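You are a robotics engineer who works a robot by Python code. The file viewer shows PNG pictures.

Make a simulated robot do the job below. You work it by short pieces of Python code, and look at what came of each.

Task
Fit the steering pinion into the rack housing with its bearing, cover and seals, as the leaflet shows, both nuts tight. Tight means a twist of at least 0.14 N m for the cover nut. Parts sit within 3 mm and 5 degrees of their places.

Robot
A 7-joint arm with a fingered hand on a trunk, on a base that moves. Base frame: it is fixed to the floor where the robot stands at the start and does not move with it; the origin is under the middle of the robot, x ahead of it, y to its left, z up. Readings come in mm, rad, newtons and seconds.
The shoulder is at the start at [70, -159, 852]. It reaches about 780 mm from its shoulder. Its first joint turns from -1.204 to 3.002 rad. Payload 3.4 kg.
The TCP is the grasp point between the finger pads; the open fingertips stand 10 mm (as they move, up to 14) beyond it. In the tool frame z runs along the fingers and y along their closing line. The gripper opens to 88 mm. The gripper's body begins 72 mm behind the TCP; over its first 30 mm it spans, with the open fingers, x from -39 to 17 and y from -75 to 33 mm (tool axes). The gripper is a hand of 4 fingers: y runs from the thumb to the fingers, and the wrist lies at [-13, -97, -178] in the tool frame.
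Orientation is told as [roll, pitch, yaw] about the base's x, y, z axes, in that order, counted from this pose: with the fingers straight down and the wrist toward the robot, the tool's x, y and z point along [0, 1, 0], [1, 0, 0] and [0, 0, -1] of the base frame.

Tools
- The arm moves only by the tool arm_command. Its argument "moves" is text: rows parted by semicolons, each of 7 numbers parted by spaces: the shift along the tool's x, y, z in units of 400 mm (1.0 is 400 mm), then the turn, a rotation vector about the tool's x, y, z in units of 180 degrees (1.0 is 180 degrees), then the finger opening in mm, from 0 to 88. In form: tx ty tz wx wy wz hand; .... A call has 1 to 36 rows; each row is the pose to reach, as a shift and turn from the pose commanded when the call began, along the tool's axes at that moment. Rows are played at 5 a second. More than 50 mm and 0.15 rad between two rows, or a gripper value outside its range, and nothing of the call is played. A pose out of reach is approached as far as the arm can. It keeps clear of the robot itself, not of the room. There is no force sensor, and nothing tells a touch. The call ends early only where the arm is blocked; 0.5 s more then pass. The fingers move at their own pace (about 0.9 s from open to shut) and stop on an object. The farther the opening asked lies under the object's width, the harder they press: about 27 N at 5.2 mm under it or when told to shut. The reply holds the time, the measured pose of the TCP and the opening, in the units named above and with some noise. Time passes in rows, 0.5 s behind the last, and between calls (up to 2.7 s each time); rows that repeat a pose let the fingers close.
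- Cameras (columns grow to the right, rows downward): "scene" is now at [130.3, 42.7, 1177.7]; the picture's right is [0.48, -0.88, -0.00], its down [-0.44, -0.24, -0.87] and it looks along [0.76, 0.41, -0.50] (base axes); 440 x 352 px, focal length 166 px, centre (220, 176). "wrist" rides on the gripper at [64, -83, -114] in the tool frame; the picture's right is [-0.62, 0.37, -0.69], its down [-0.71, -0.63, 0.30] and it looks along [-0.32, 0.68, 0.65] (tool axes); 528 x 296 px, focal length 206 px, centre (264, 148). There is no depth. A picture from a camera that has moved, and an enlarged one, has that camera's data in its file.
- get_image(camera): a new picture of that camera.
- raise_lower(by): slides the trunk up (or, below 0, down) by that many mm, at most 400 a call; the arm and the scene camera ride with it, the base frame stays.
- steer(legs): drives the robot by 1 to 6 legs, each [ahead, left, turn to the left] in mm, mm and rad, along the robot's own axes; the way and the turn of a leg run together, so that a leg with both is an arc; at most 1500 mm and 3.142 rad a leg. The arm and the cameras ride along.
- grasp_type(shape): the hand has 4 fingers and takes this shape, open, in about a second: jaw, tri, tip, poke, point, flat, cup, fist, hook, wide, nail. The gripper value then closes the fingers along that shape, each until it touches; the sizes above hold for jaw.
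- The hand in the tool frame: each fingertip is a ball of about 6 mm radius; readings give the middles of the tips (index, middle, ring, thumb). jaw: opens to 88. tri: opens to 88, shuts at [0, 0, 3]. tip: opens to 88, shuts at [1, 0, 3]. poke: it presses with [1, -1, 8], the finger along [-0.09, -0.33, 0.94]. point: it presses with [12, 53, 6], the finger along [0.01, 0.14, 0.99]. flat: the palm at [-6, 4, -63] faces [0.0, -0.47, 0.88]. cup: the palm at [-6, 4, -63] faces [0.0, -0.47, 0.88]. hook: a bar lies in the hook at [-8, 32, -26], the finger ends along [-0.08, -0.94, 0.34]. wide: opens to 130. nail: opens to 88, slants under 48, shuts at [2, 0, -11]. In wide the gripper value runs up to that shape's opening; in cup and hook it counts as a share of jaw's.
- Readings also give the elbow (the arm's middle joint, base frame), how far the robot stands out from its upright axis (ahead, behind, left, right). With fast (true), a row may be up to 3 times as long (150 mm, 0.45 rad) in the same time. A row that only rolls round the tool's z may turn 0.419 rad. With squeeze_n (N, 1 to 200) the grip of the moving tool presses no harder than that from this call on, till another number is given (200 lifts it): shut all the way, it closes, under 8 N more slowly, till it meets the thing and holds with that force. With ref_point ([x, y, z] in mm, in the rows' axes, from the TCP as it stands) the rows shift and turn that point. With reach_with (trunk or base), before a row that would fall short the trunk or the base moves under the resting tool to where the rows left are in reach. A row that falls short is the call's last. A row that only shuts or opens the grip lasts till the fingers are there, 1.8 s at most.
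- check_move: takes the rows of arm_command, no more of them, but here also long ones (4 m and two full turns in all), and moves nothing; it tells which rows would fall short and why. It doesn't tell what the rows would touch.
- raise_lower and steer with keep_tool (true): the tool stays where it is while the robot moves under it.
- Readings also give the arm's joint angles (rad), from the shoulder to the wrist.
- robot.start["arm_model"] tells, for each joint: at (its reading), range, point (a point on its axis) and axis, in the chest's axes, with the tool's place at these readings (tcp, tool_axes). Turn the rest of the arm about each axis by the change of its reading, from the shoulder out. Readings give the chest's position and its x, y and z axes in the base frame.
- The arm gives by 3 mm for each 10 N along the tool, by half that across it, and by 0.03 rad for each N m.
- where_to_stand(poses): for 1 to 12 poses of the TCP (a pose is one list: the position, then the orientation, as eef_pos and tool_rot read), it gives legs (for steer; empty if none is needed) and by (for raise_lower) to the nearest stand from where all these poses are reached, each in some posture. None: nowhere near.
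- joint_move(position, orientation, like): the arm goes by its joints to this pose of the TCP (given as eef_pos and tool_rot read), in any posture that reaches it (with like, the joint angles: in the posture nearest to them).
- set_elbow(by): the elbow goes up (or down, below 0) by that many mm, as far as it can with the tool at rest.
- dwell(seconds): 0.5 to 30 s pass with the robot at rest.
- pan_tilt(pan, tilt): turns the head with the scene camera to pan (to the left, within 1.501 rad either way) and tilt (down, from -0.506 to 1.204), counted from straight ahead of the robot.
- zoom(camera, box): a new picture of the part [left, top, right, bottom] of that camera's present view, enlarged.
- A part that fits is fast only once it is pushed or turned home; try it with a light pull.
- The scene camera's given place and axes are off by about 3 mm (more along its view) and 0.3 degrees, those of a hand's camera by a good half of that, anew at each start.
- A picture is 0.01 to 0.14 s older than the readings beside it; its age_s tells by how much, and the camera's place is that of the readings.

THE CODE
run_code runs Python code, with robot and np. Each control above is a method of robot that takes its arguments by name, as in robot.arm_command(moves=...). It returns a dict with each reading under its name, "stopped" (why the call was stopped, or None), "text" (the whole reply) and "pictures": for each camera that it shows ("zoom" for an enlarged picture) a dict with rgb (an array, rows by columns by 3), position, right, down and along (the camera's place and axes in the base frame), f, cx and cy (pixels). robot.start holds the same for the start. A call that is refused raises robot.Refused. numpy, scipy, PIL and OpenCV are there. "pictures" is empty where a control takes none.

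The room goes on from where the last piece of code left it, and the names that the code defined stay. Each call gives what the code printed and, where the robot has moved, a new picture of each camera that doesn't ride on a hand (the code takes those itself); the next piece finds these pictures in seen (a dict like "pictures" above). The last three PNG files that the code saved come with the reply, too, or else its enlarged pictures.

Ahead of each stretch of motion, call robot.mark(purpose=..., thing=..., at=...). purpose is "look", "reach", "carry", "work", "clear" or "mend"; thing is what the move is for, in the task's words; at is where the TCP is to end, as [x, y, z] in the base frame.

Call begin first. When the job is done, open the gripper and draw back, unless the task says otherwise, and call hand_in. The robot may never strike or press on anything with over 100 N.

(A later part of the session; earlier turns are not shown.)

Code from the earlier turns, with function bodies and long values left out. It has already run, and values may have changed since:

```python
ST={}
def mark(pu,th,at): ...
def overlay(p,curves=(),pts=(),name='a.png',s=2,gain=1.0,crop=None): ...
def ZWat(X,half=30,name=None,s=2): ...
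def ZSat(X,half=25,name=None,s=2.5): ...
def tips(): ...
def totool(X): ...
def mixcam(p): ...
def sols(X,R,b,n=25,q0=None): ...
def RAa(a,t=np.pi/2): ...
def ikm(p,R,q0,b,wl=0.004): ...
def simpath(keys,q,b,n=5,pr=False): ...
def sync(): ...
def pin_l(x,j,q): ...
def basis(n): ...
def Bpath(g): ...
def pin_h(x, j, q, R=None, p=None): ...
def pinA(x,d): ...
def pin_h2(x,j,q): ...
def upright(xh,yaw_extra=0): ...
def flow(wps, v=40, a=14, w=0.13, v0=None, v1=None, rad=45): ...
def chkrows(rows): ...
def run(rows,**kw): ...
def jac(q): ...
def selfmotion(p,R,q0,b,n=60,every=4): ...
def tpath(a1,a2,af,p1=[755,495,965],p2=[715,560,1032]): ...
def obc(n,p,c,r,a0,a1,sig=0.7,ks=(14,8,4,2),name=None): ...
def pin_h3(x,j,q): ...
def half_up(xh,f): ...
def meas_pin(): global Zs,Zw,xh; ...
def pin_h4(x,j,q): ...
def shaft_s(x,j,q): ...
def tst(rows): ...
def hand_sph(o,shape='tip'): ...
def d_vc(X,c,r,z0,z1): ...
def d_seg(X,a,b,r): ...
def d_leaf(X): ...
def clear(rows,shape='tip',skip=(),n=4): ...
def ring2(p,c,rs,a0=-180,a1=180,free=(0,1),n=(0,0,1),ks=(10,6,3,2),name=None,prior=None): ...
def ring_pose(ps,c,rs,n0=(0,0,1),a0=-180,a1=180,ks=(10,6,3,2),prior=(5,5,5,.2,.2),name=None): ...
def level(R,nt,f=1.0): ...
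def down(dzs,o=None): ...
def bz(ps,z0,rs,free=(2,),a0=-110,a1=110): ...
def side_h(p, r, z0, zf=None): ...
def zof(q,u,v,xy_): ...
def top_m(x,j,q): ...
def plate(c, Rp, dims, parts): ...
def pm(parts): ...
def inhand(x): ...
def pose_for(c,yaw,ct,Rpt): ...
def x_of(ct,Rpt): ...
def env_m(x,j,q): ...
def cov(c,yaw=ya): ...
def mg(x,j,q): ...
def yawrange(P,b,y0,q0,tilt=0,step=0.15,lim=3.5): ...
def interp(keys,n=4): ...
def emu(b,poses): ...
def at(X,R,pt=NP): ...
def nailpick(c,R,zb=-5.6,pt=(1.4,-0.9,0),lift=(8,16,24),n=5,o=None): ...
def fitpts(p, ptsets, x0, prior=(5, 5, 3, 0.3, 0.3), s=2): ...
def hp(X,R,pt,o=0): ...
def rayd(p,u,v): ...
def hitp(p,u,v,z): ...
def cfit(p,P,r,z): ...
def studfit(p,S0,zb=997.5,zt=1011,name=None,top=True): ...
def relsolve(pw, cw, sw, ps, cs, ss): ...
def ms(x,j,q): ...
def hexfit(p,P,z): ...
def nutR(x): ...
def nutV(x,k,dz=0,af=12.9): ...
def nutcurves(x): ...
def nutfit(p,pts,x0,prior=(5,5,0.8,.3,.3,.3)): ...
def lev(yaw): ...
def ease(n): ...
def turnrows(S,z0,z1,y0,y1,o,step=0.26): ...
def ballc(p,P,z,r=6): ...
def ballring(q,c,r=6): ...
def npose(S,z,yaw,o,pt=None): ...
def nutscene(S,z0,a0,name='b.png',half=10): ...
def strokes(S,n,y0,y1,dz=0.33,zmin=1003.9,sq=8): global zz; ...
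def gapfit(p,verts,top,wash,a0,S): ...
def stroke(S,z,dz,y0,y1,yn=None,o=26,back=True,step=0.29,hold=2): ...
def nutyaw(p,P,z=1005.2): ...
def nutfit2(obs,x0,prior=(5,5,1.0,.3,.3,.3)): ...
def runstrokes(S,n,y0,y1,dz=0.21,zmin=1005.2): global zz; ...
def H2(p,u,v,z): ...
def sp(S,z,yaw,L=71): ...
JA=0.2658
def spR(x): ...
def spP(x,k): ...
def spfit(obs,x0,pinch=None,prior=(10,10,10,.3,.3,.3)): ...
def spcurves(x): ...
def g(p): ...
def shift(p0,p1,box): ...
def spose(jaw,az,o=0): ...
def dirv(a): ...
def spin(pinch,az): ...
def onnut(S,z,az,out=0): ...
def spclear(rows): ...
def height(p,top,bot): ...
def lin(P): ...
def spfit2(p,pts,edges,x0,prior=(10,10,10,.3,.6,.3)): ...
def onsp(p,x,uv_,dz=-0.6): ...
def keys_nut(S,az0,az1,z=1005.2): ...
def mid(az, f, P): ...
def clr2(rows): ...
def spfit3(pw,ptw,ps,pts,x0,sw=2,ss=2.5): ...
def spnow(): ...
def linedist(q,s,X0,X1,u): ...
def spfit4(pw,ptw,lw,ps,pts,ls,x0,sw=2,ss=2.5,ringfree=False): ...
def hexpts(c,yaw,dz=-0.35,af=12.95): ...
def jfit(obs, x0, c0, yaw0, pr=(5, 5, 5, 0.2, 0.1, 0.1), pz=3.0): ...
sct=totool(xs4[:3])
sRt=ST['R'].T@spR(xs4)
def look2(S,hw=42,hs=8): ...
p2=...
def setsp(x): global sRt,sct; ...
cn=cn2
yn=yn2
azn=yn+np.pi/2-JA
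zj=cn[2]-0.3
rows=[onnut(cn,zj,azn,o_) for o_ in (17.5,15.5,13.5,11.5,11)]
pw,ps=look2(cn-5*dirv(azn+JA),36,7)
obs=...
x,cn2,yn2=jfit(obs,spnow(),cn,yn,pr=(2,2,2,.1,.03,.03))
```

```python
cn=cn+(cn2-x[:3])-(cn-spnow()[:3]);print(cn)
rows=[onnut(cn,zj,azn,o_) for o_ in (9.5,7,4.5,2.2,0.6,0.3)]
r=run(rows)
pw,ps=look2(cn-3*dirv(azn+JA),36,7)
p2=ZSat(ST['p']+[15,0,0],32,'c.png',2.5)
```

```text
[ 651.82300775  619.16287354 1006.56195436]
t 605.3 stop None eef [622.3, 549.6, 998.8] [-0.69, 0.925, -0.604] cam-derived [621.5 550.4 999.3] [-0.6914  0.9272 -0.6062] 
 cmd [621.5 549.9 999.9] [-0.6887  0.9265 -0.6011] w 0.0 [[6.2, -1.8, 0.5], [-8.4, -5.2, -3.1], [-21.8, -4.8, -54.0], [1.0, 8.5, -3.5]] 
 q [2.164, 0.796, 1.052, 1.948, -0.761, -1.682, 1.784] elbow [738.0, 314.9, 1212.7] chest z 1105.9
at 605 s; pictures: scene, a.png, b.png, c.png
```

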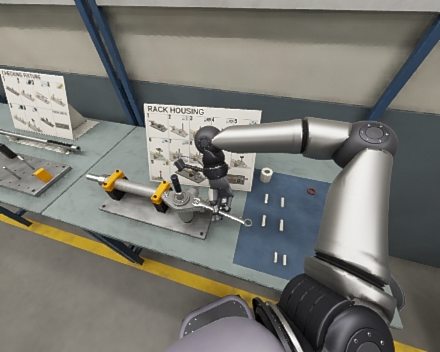

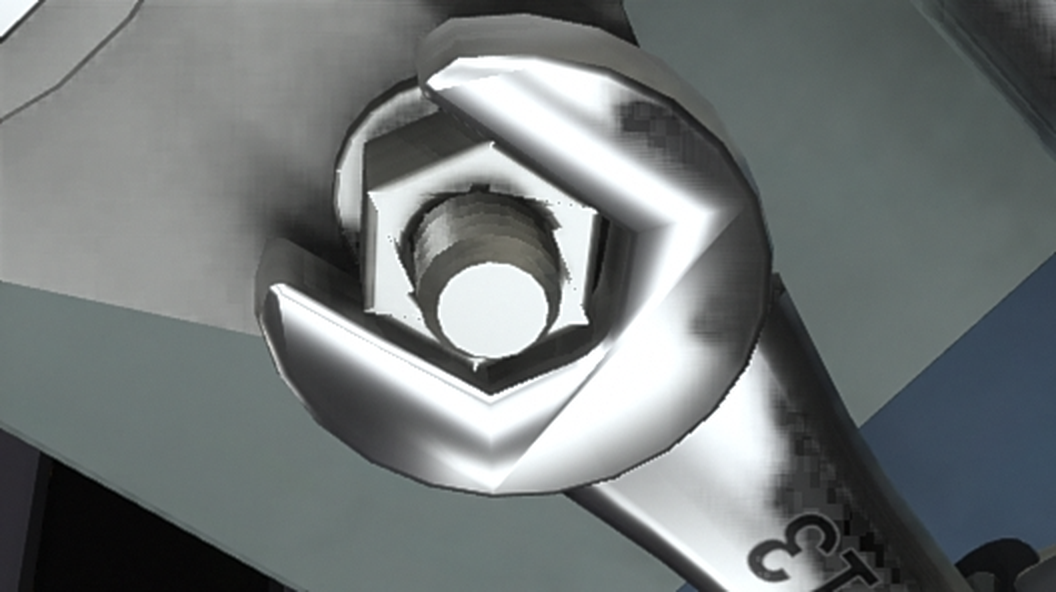

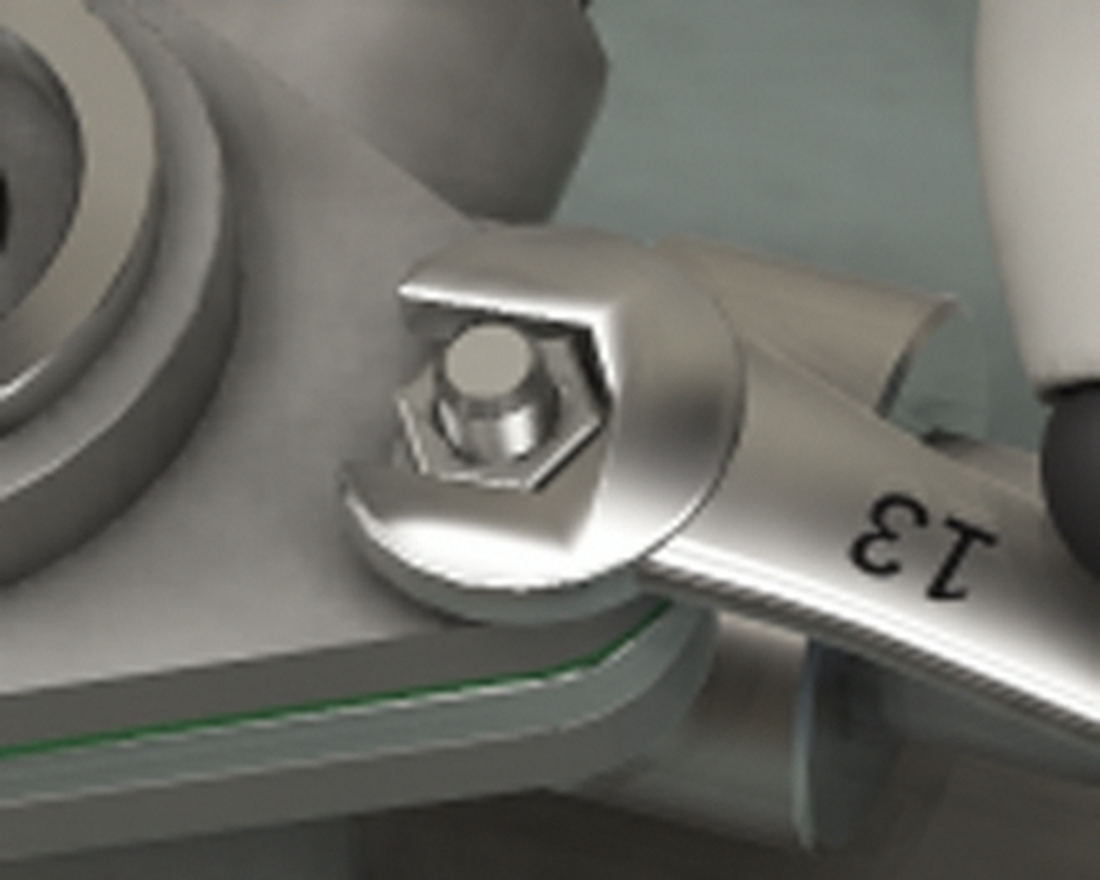

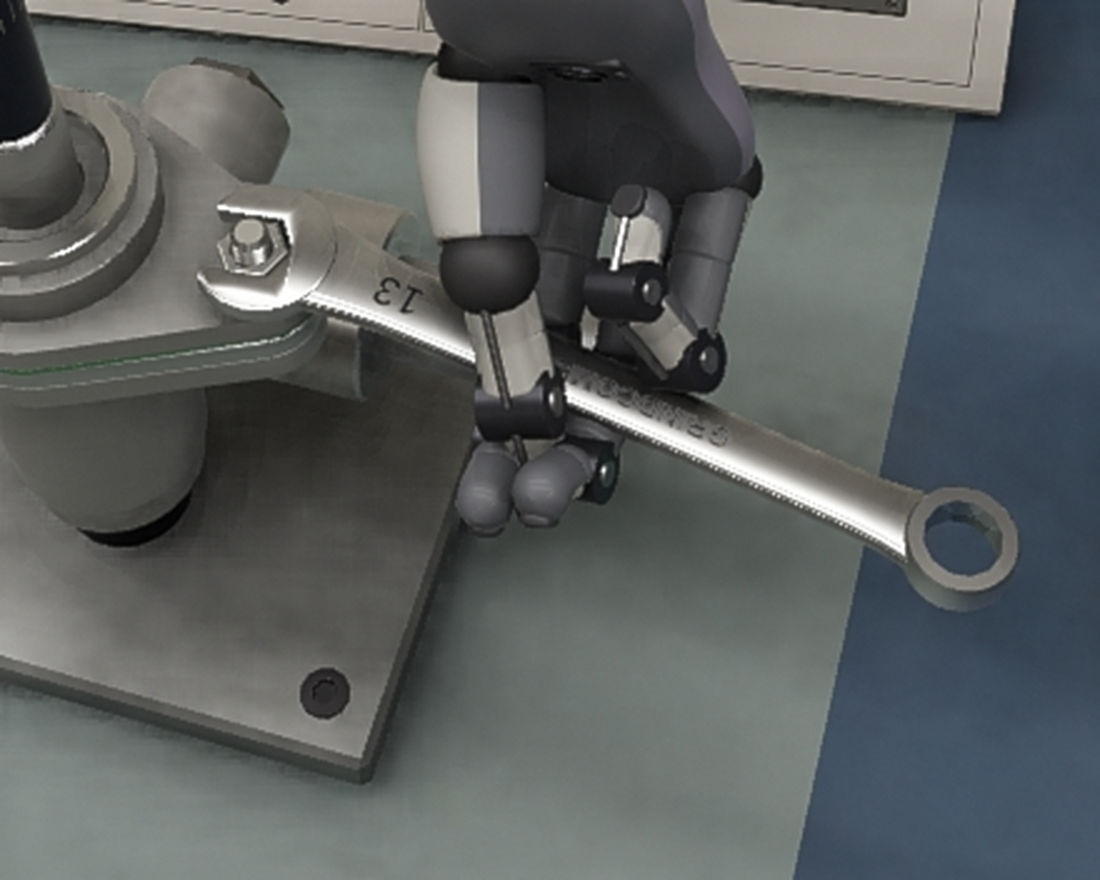

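```python
def turnsp(a0,a1,z0,z1,step=0.06,out=0.3):
    n=max(1,int(np.ceil(abs(a1-a0)/step)));f=np.linspace(0,1,n+1)[1:]
    return [onnut(cn,z0+(z1-z0)*k,a0+(a1-a0)*k,out) for k in f]
az=azn
rows=turnsp(az,az-0.30,zj,zj-0.7);az-=0.30;zj-=0.7
mark('work','right nut',rows[-1][0])
r=run(rows)
pw,ps=look2(cn-3*dirv(az+JA),36,7)
p2=ZSat(ST['p']+[15,0,0],32,'c.png',2.5)
```

```text
t 607.1 stop None eef [604.2, 562.9, 999.6] [-0.694, 0.923, -0.906] cam-derived [604.1 562.3 999.4] [-0.6949  0.9249 -0.9055] 
 cmd [602.4 562.  999.2] [-0.6887  0.9265 -0.9011] w 0.0 [[6.2, -1.8, 0.5], [-8.4, -5.2, -3.1], [-21.8, -4.8, -54.0], [0.5, 9.9, -3.2]] 
 q [2.206, 0.86, 1.03, 2.033, -0.693, -1.541, 2.058] elbow [733.3, 293.0, 1212.1] chest z 1106.4
at 607 s; pictures: scene, a.png, b.png, c.png
```

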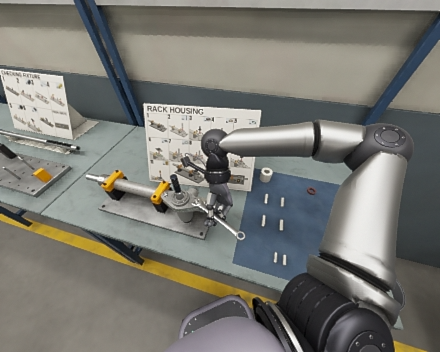

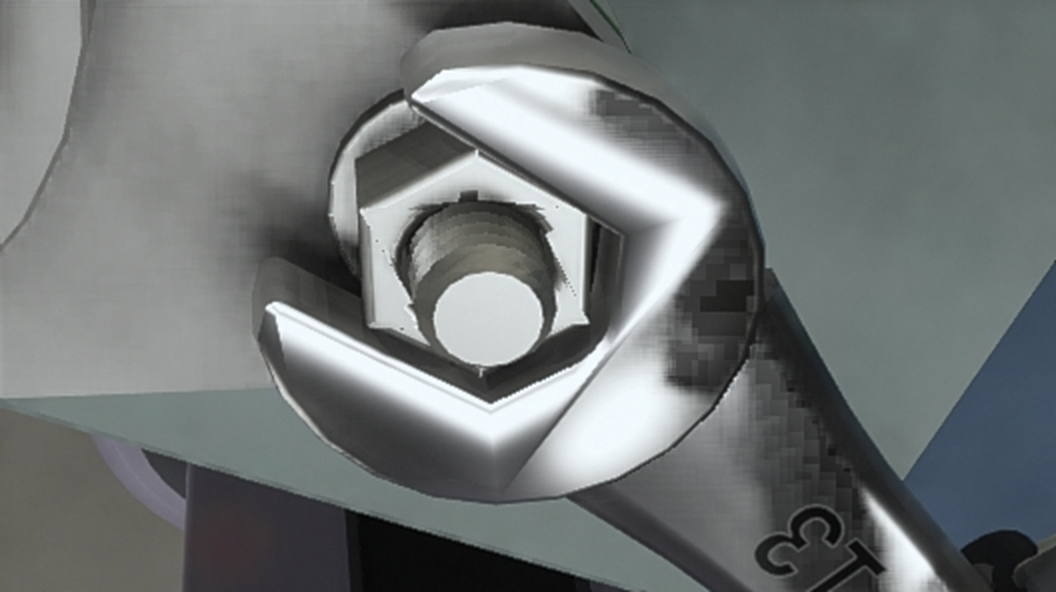

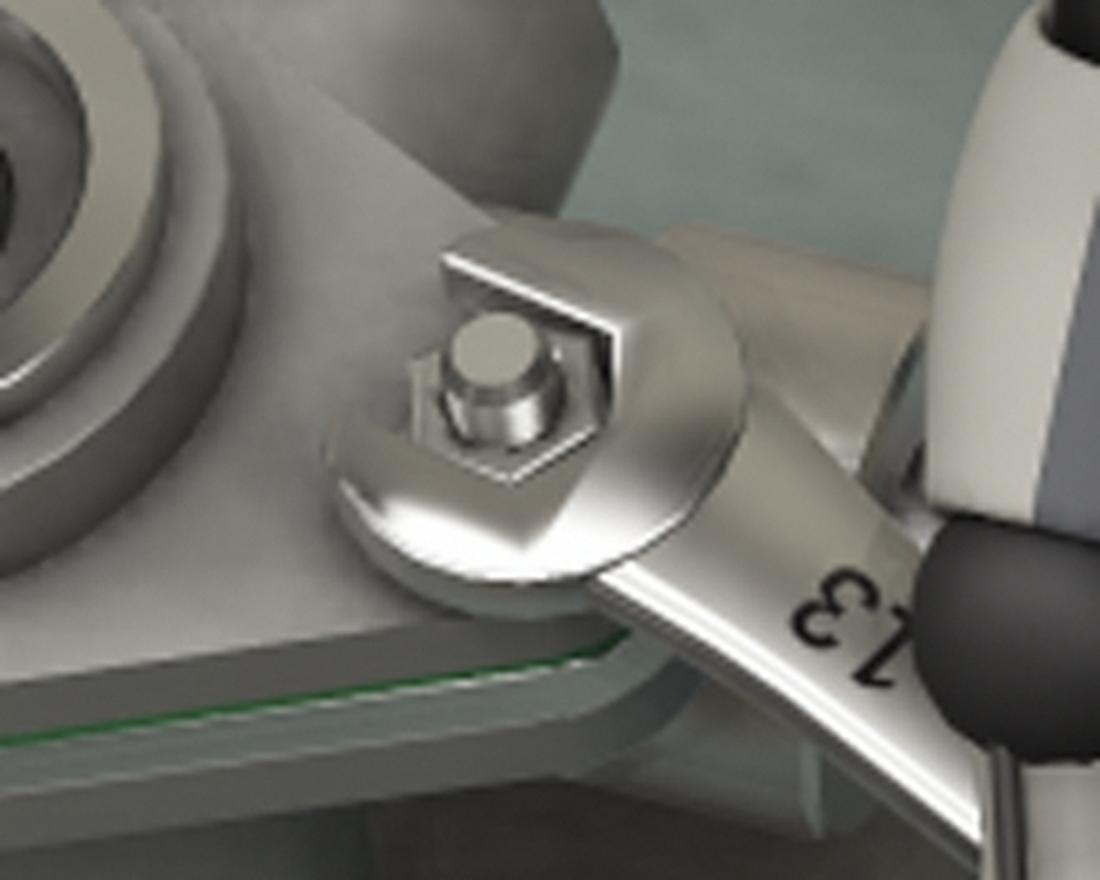

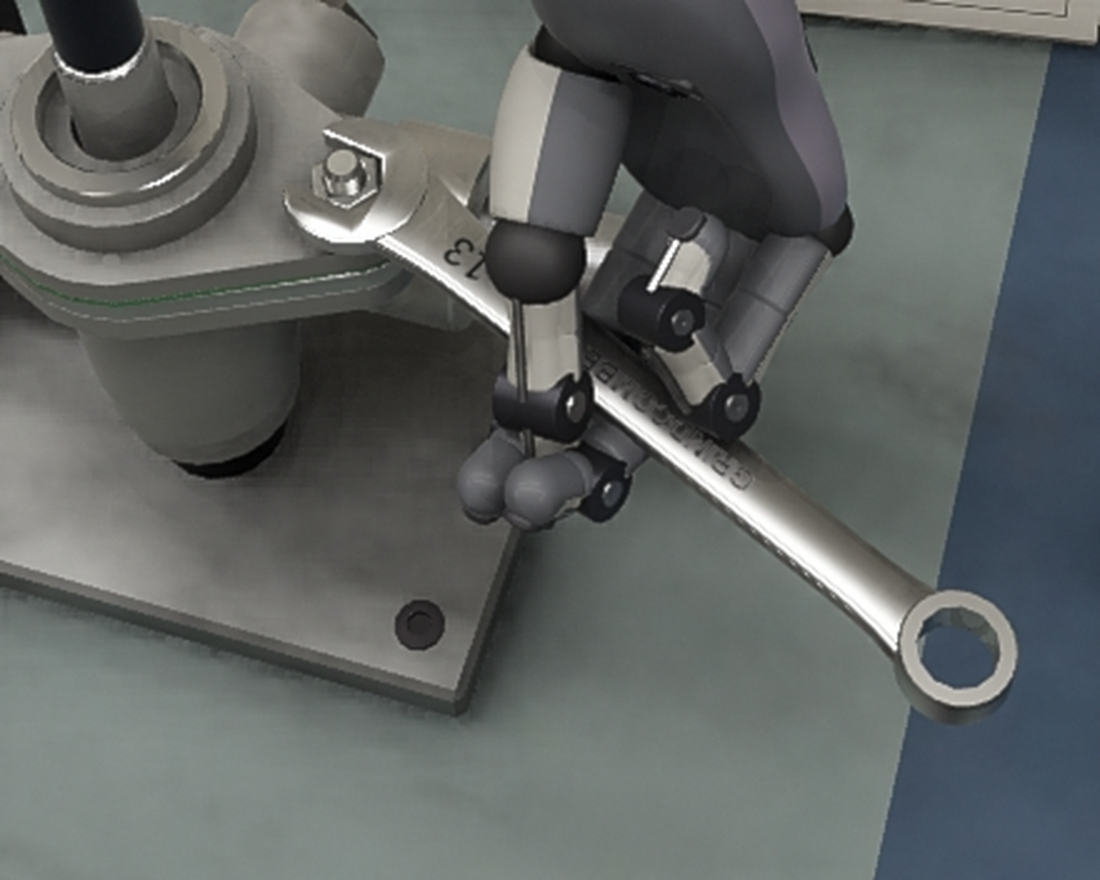

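```python
rows=turnsp(az,az-0.35,zj,zj-0.5);az-=0.35;zj-=0.5
print(clr2(rows)[0],tst(rows))
mark('work','right nut',rows[-1][0])
r=run(rows)
pw,ps=look2(cn-3*dirv(az+JA),36,7)
p2=ZSat(ST['p']+[15,0,0],32,'c.png',2.5)
```

```text
[(19.1, 'shaft', 'cam', 0), (43.3, 'flange', 'iprox', 0), (48.0, 'studs', 'thenar', 0)] every row is in reach
t 608.7 stop None eef [589.0, 582.3, 998.6] [-0.697, 0.922, -1.258] cam-derived [588.9 582.4 998.6] [-0.698   0.9225 -1.2557] 
 cmd [585.8 582.4 998.7] [-0.6887  0.9265 -1.2511] w 0.0 [[6.2, -1.8, 0.5], [-8.4, -5.2, -3.1], [-21.8, -4.4, -56.2], [0.5, 9.9, -3.2]] 
 q [2.251, 0.925, 1.005, 2.147, -0.67, -1.339, 2.391] elbow [734.1, 275.7, 1211.1] chest z 1106.6
at 609 s; pictures: scene, a.png, b.png, c.png
```

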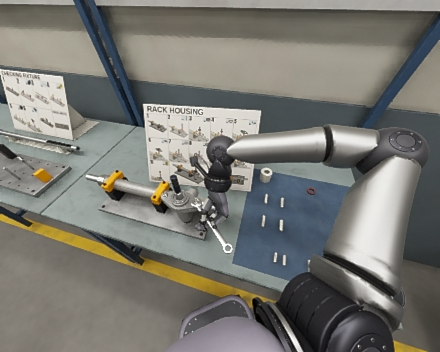

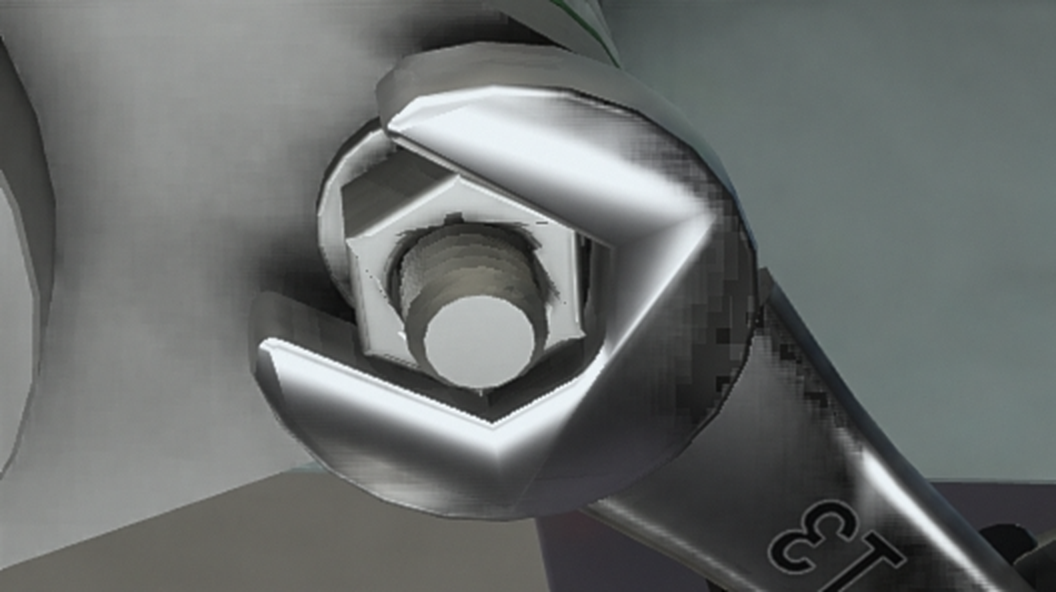

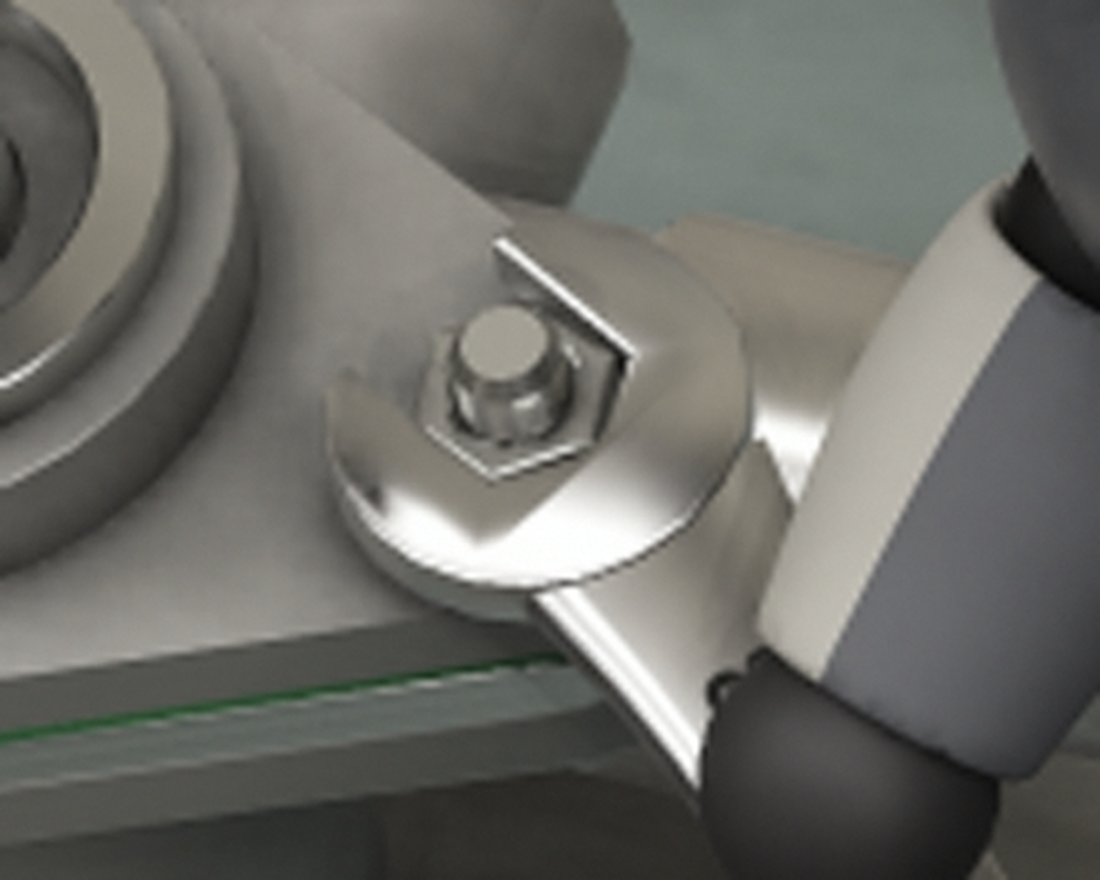

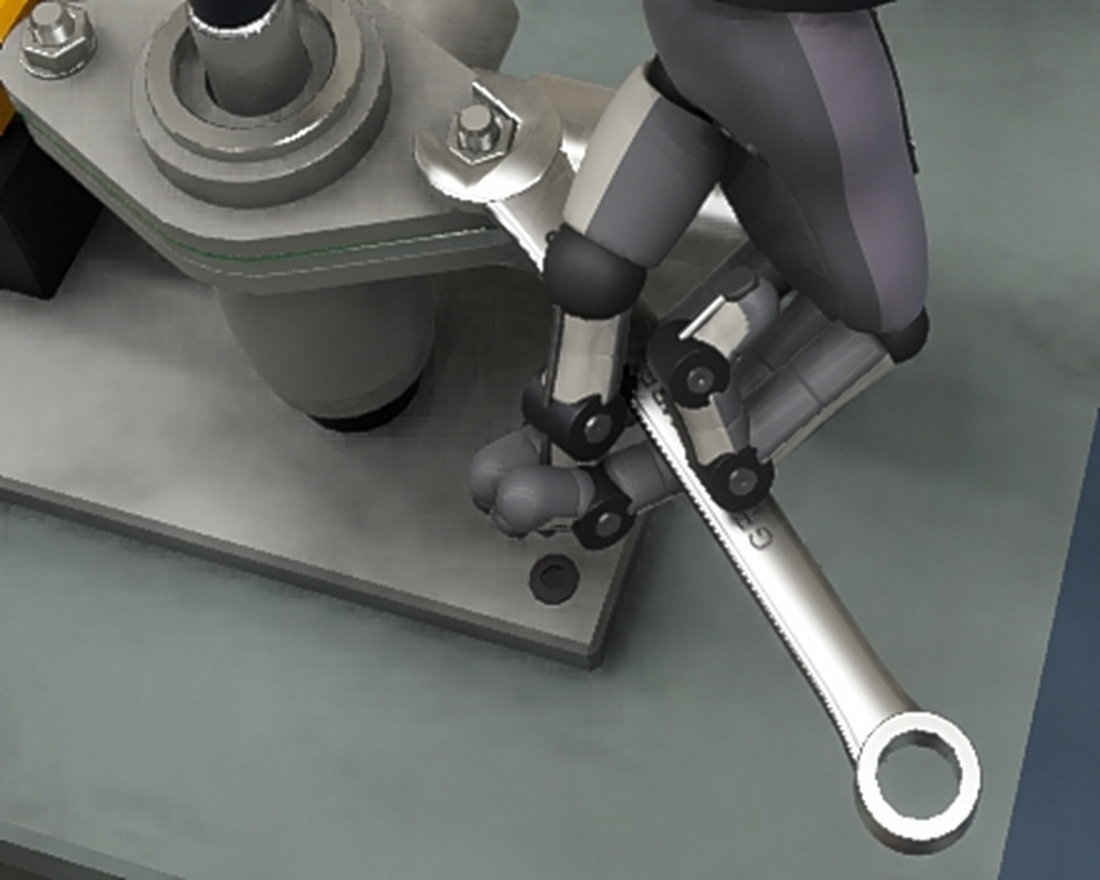

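```python
obs=[(pw,dict(D=(386,131),C=(612,248),B=(494,427),A=(260,343),Ab=(262,291)),[(346,240),(458,174),(583,338),(482,394),(363,356)],(481,342),[(836,548)]),
     (p2,dict(ring=(919,776)),[],None,[(735,505)]),
     (ps,dict(D=(500,241),C=(633,359),B=(493,478),A=(343,372)),[(425,429)],(503,343),[])]
print(spnow().round(3),az)
x,cn2,yn2=jfit(obs,spnow(),cn,yn-0.45,pr=(2,2,2,.2,.1,.1))
overlay(pw,spcurves(x)+[hexpts(cn2,yn2)],name='a.png',s=2);
overlay(p2,spcurves(x),tips(),name='b.png',s=2.5);
print(totool(x[:3]),ST['R'].T@spR(x))
```

```text
[ 651.69   618.894 1005.299    0.844    0.       0.   ] 0.8442697718253583
spanner [ 650.228  619.007 1008.312    0.946   -0.006   -0.061] nut [ 650.52  619.76 1006.97] yaw -0.308 d [2.7 0.2 0.3] max res 4.4
  nut from jaw centre: ahead 0.80 left -0.01, jaw top 1.35 above nut top; jaw angle off flats -0.051
[ 59.83553803 -16.38461597 -41.67080554] [[ 0.89823144 -0.03816796 -0.4378624 ]
 [-0.40039024 -0.48198076 -0.77934729]
 [-0.18129516  0.87535007 -0.44821235]]
at 609 s; pictures: a.png, b.png
```

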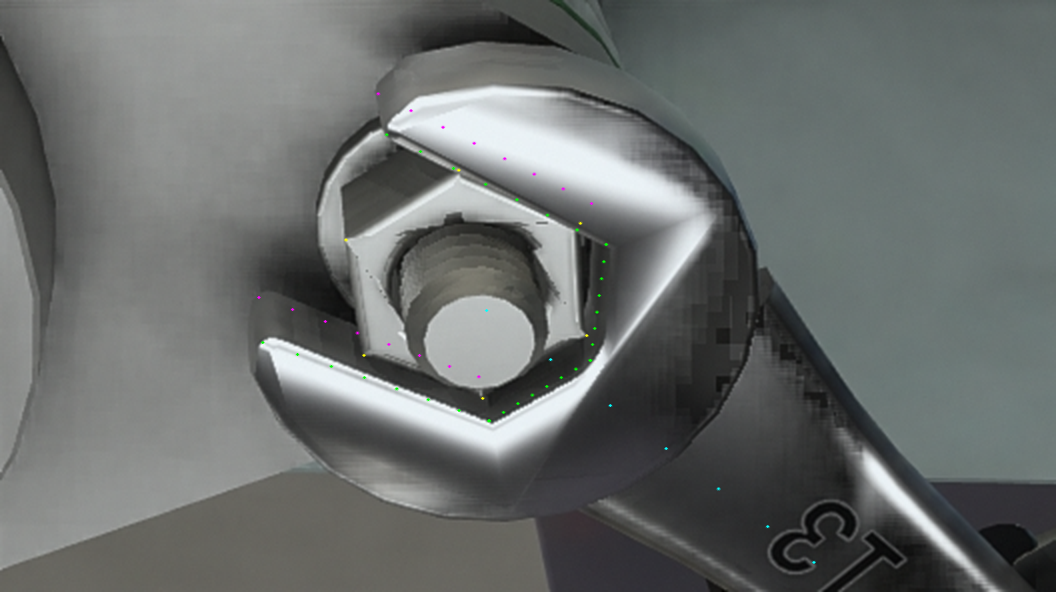

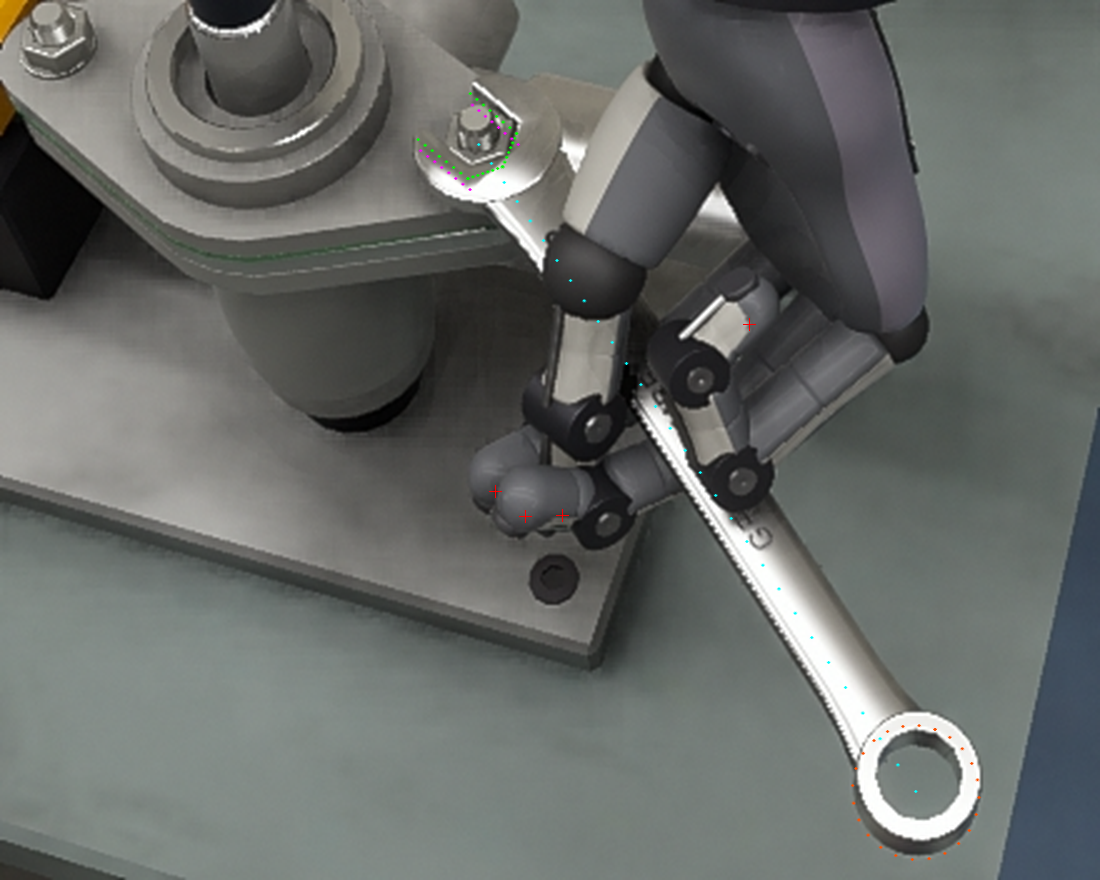

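```python
xprev,cprev,yprev=x,cn2,yn2
rows=turnsp(az,az-0.09,zj,zj-1.0,step=0.03);az-=0.09;zj-=1.0
mark('work','right nut',rows[-1][0])
r=run(rows+[rows[-1]])
pw,ps=look2(cn-3*dirv(az+JA),36,7)
p2=ZSat(ST['p']+[15,0,0],32,'c.png',2.5)
```

```text
t 609.6 stop None eef [586.1, 587.4, 996.9] [-0.702, 0.924, -1.35] cam-derived [586.2 587.4 998.9] [-0.7037  0.926  -1.3492] 
 cmd [582.8 588.5 997.7] [-0.6887  0.9265 -1.3411] w 0.0 [[6.2, -1.8, 0.5], [-8.4, -5.2, -3.1], [-21.8, -4.4, -56.2], [0.5, 9.9, -3.2]] 
 q [2.269, 0.937, 0.988, 2.176, -0.67, -1.276, 2.473] elbow [731.0, 269.9, 1213.3] chest z 1106.6
at 610 s; pictures: scene, a.png, b.png, c.png
```

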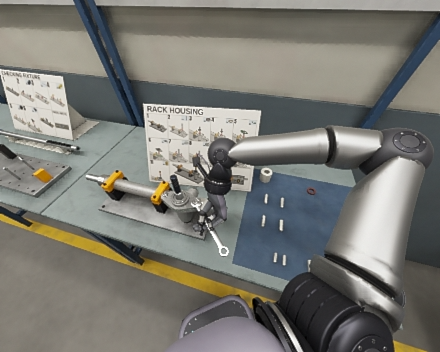

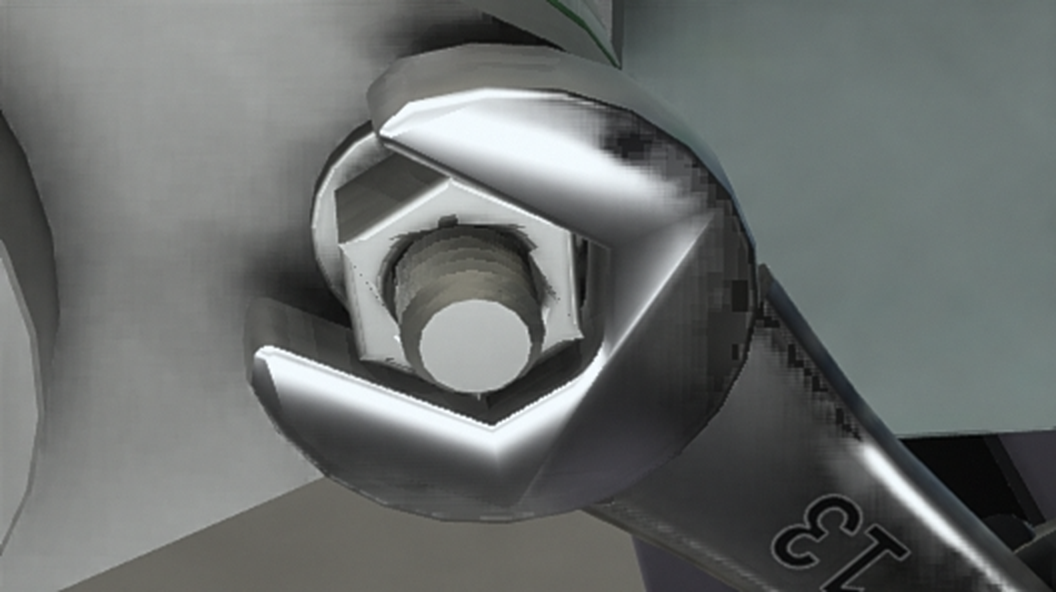

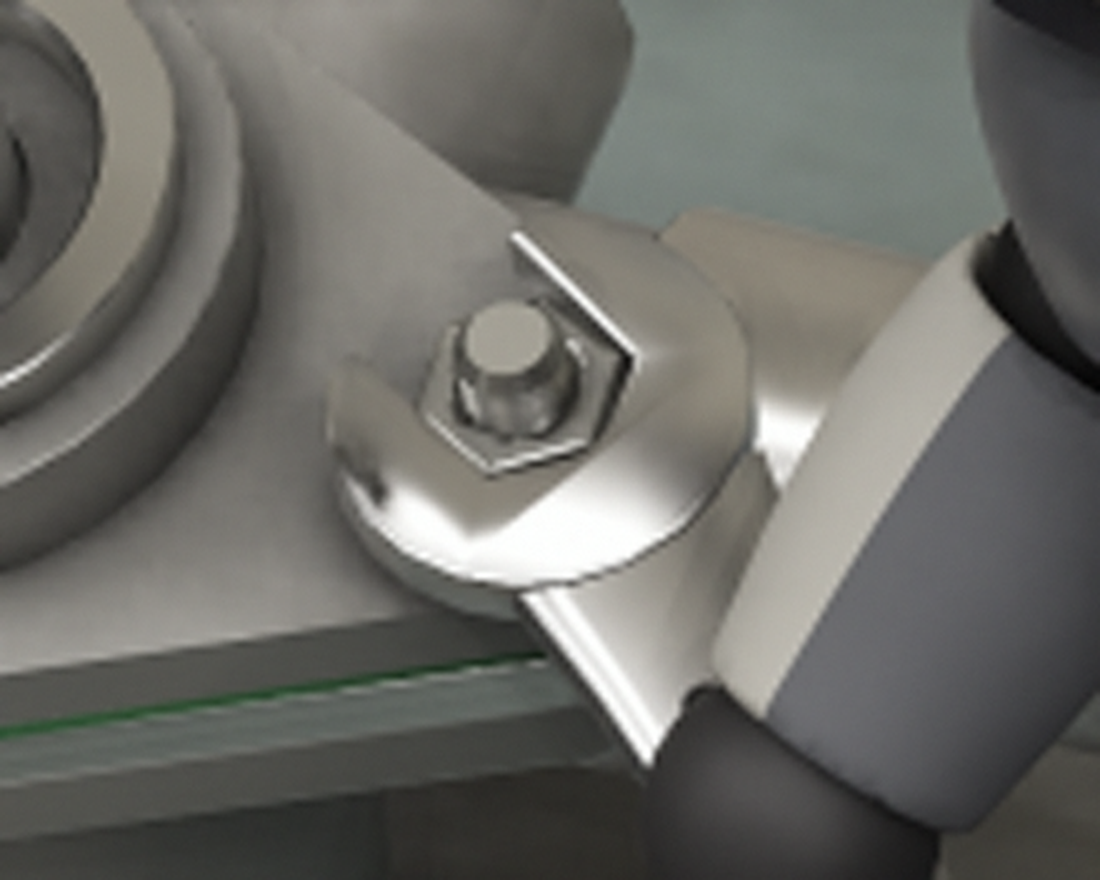

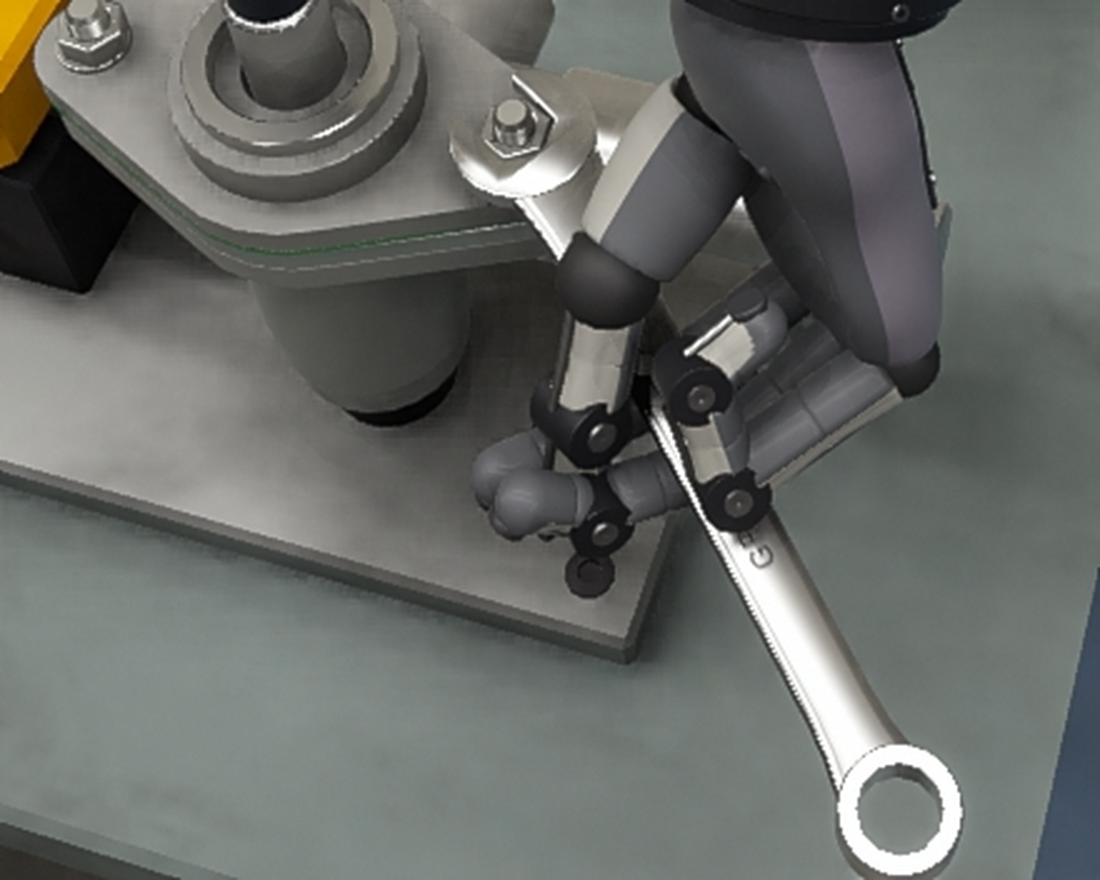

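```python
pwL=pw;cmdL=(ST['p'].copy(),ST['R'].copy())
obs=[(pw,dict(D=(380,137),C=(610,249),B=(494,430),A=(254,350),Ab=(257,299)),[(339,245),(451,179),(580,339),(479,397),(359,361)],(474,346),[(838,543)]),
     (p2,dict(ring=(900,809)),[],None,[]),
     (ps,dict(D=(514,235),C=(635,359),B=(488,475),A=(346,360)),[(422,418)],(509,337),[])]
xL,cL,yL=jfit(obs,spnow(),cn,yn-0.55,pr=(2,2,2,.2,.1,.1))
rows=turnsp(az,az+0.07,zj,zj,step=0.035);az+=0.07
mark('clear','right nut',rows[-1][0])
r=run(rows)
pw,ps=look2(cn-3*dirv(az+JA),36,7)
p2=ZSat(ST['p']+[15,0,0],32,'c.png',2.5)
```

```text
spanner [ 650.039  619.3   1008.388    0.874   -0.017   -0.067] nut [ 650.44  620.13 1007.07] yaw -0.383 d [ 2.5 -0.1  0.5] max res 3.9
  nut from jaw centre: ahead 0.92 left -0.01, jaw top 1.32 above nut top; jaw angle off flats -0.049
t 610.5 stop None eef [585.0, 585.2, 997.3] [-0.698, 0.929, -1.286] cam-derived [585.4 584.6 997.3] [-0.6973  0.9297 -1.2878] 
 cmd [585.1 583.7 997.7] [-0.6887  0.9265 -1.2711] w 0.0 [[6.2, -1.8, 0.5], [-8.4, -5.2, -3.1], [-21.0, -3.4, -56.0], [0.5, 9.9, -3.2]] 
 q [2.262, 0.93, 0.99, 2.162, -0.67, -1.306, 2.414] elbow [732.0, 273.6, 1214.1] chest z 1108.3
at 610 s; pictures: scene, a.png, b.png, c.png
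```

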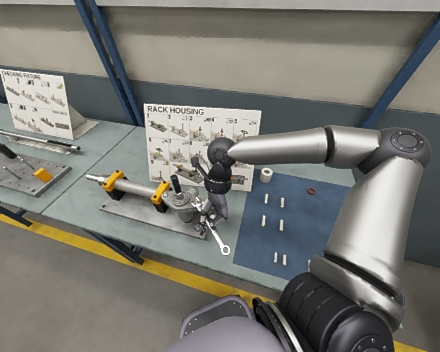

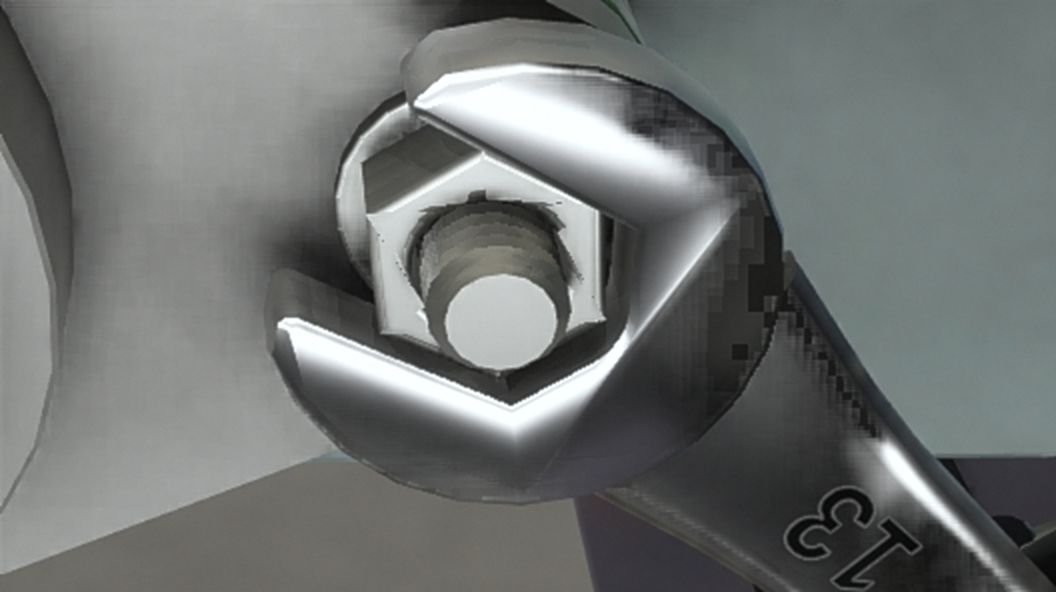

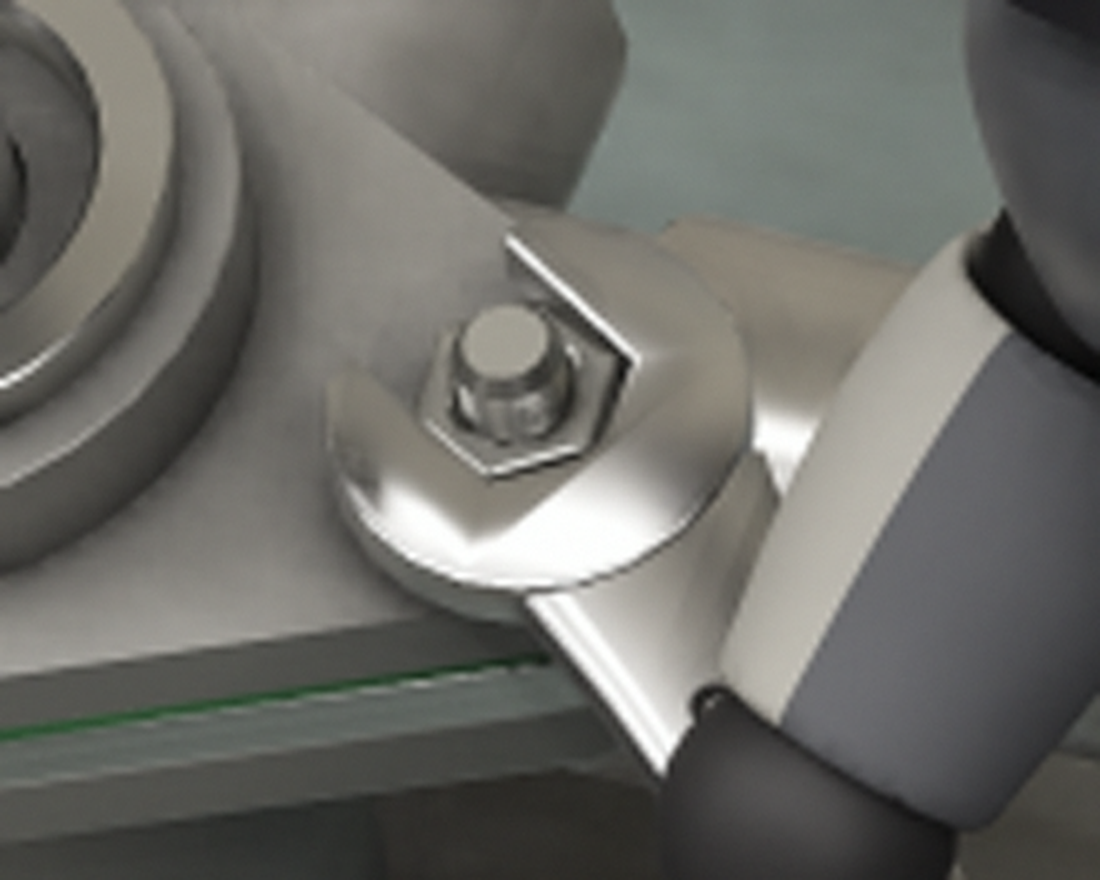

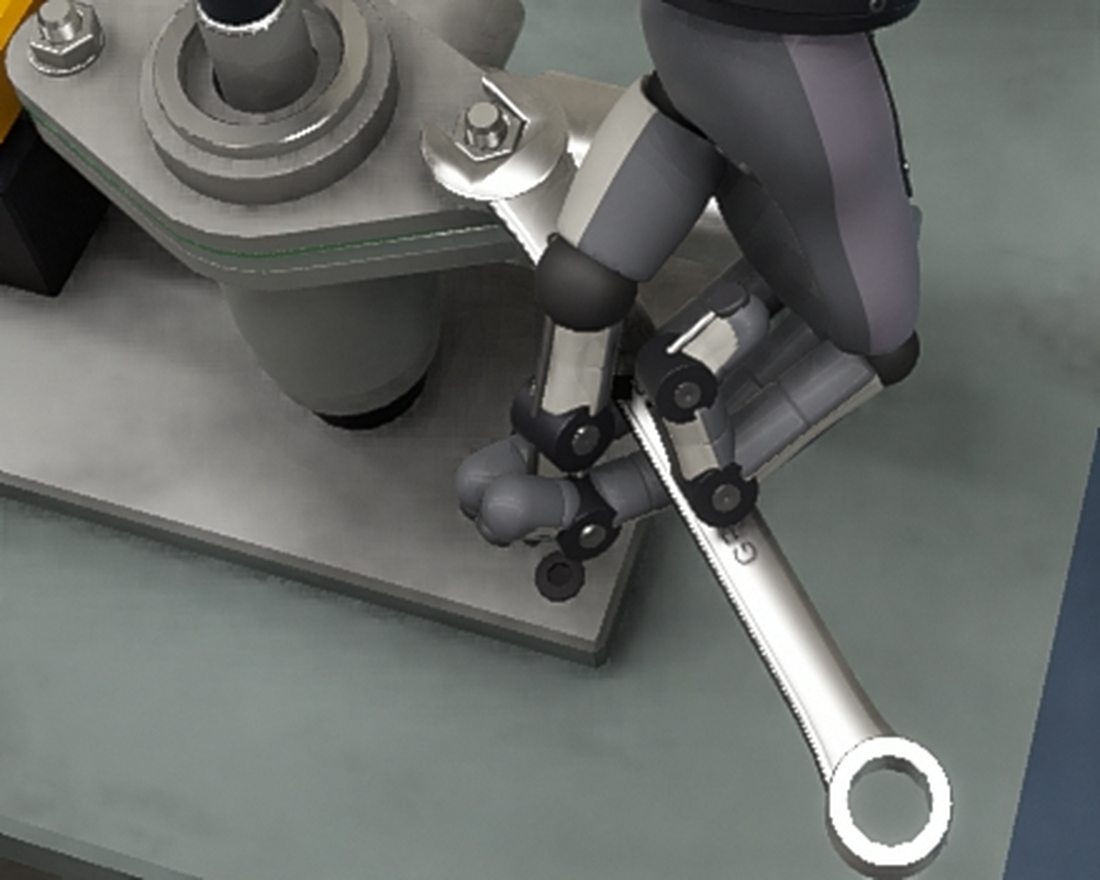

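```python
obs=[(pw,dict(D=(413,106),C=(640,229),B=(513,410),A=(278,323),Ab=(279,270)),[(366,214),(481,151),(604,319),(499,376),(382,333)],(501,322),[(850,532)]),
     (p2,dict(ring=(890,802)),[],None,[]),
     (ps,dict(D=(509,238),C=(639,362),B=(490,477),A=(345,366)),[(423,422)],(505,340),[])]
x,c2,y2=jfit(obs,spnow(),cn,yL,pr=(2,2,2,.2,.1,.1))
print(totool(x[:3]),ST['R'].T@spR(x))
# left nut
pl=ZSat([647.5,717,1005],5,'a.png',2.5)
plw=ZWat([646.3,713.8,1005],22,'b.png',2)
```

```text
spanner [ 651.836  617.949 1008.679    0.899    0.003   -0.085] nut [ 652.31  618.85 1007.42] yaw -0.346 d [0.9 1.2 0.1] max res 4.8
  nut from jaw centre: ahead 1.01 left -0.08, jaw top 1.26 above nut top; jaw angle off flats -0.060
[ 59.48381649 -16.56641241 -44.01463256] [[ 0.88823273 -0.01724553 -0.45906993]
 [-0.4057731  -0.49796832 -0.76640443]
 [-0.21538523  0.86702373 -0.44930953]]
at 610 s; pictures: a.png, b.png
```

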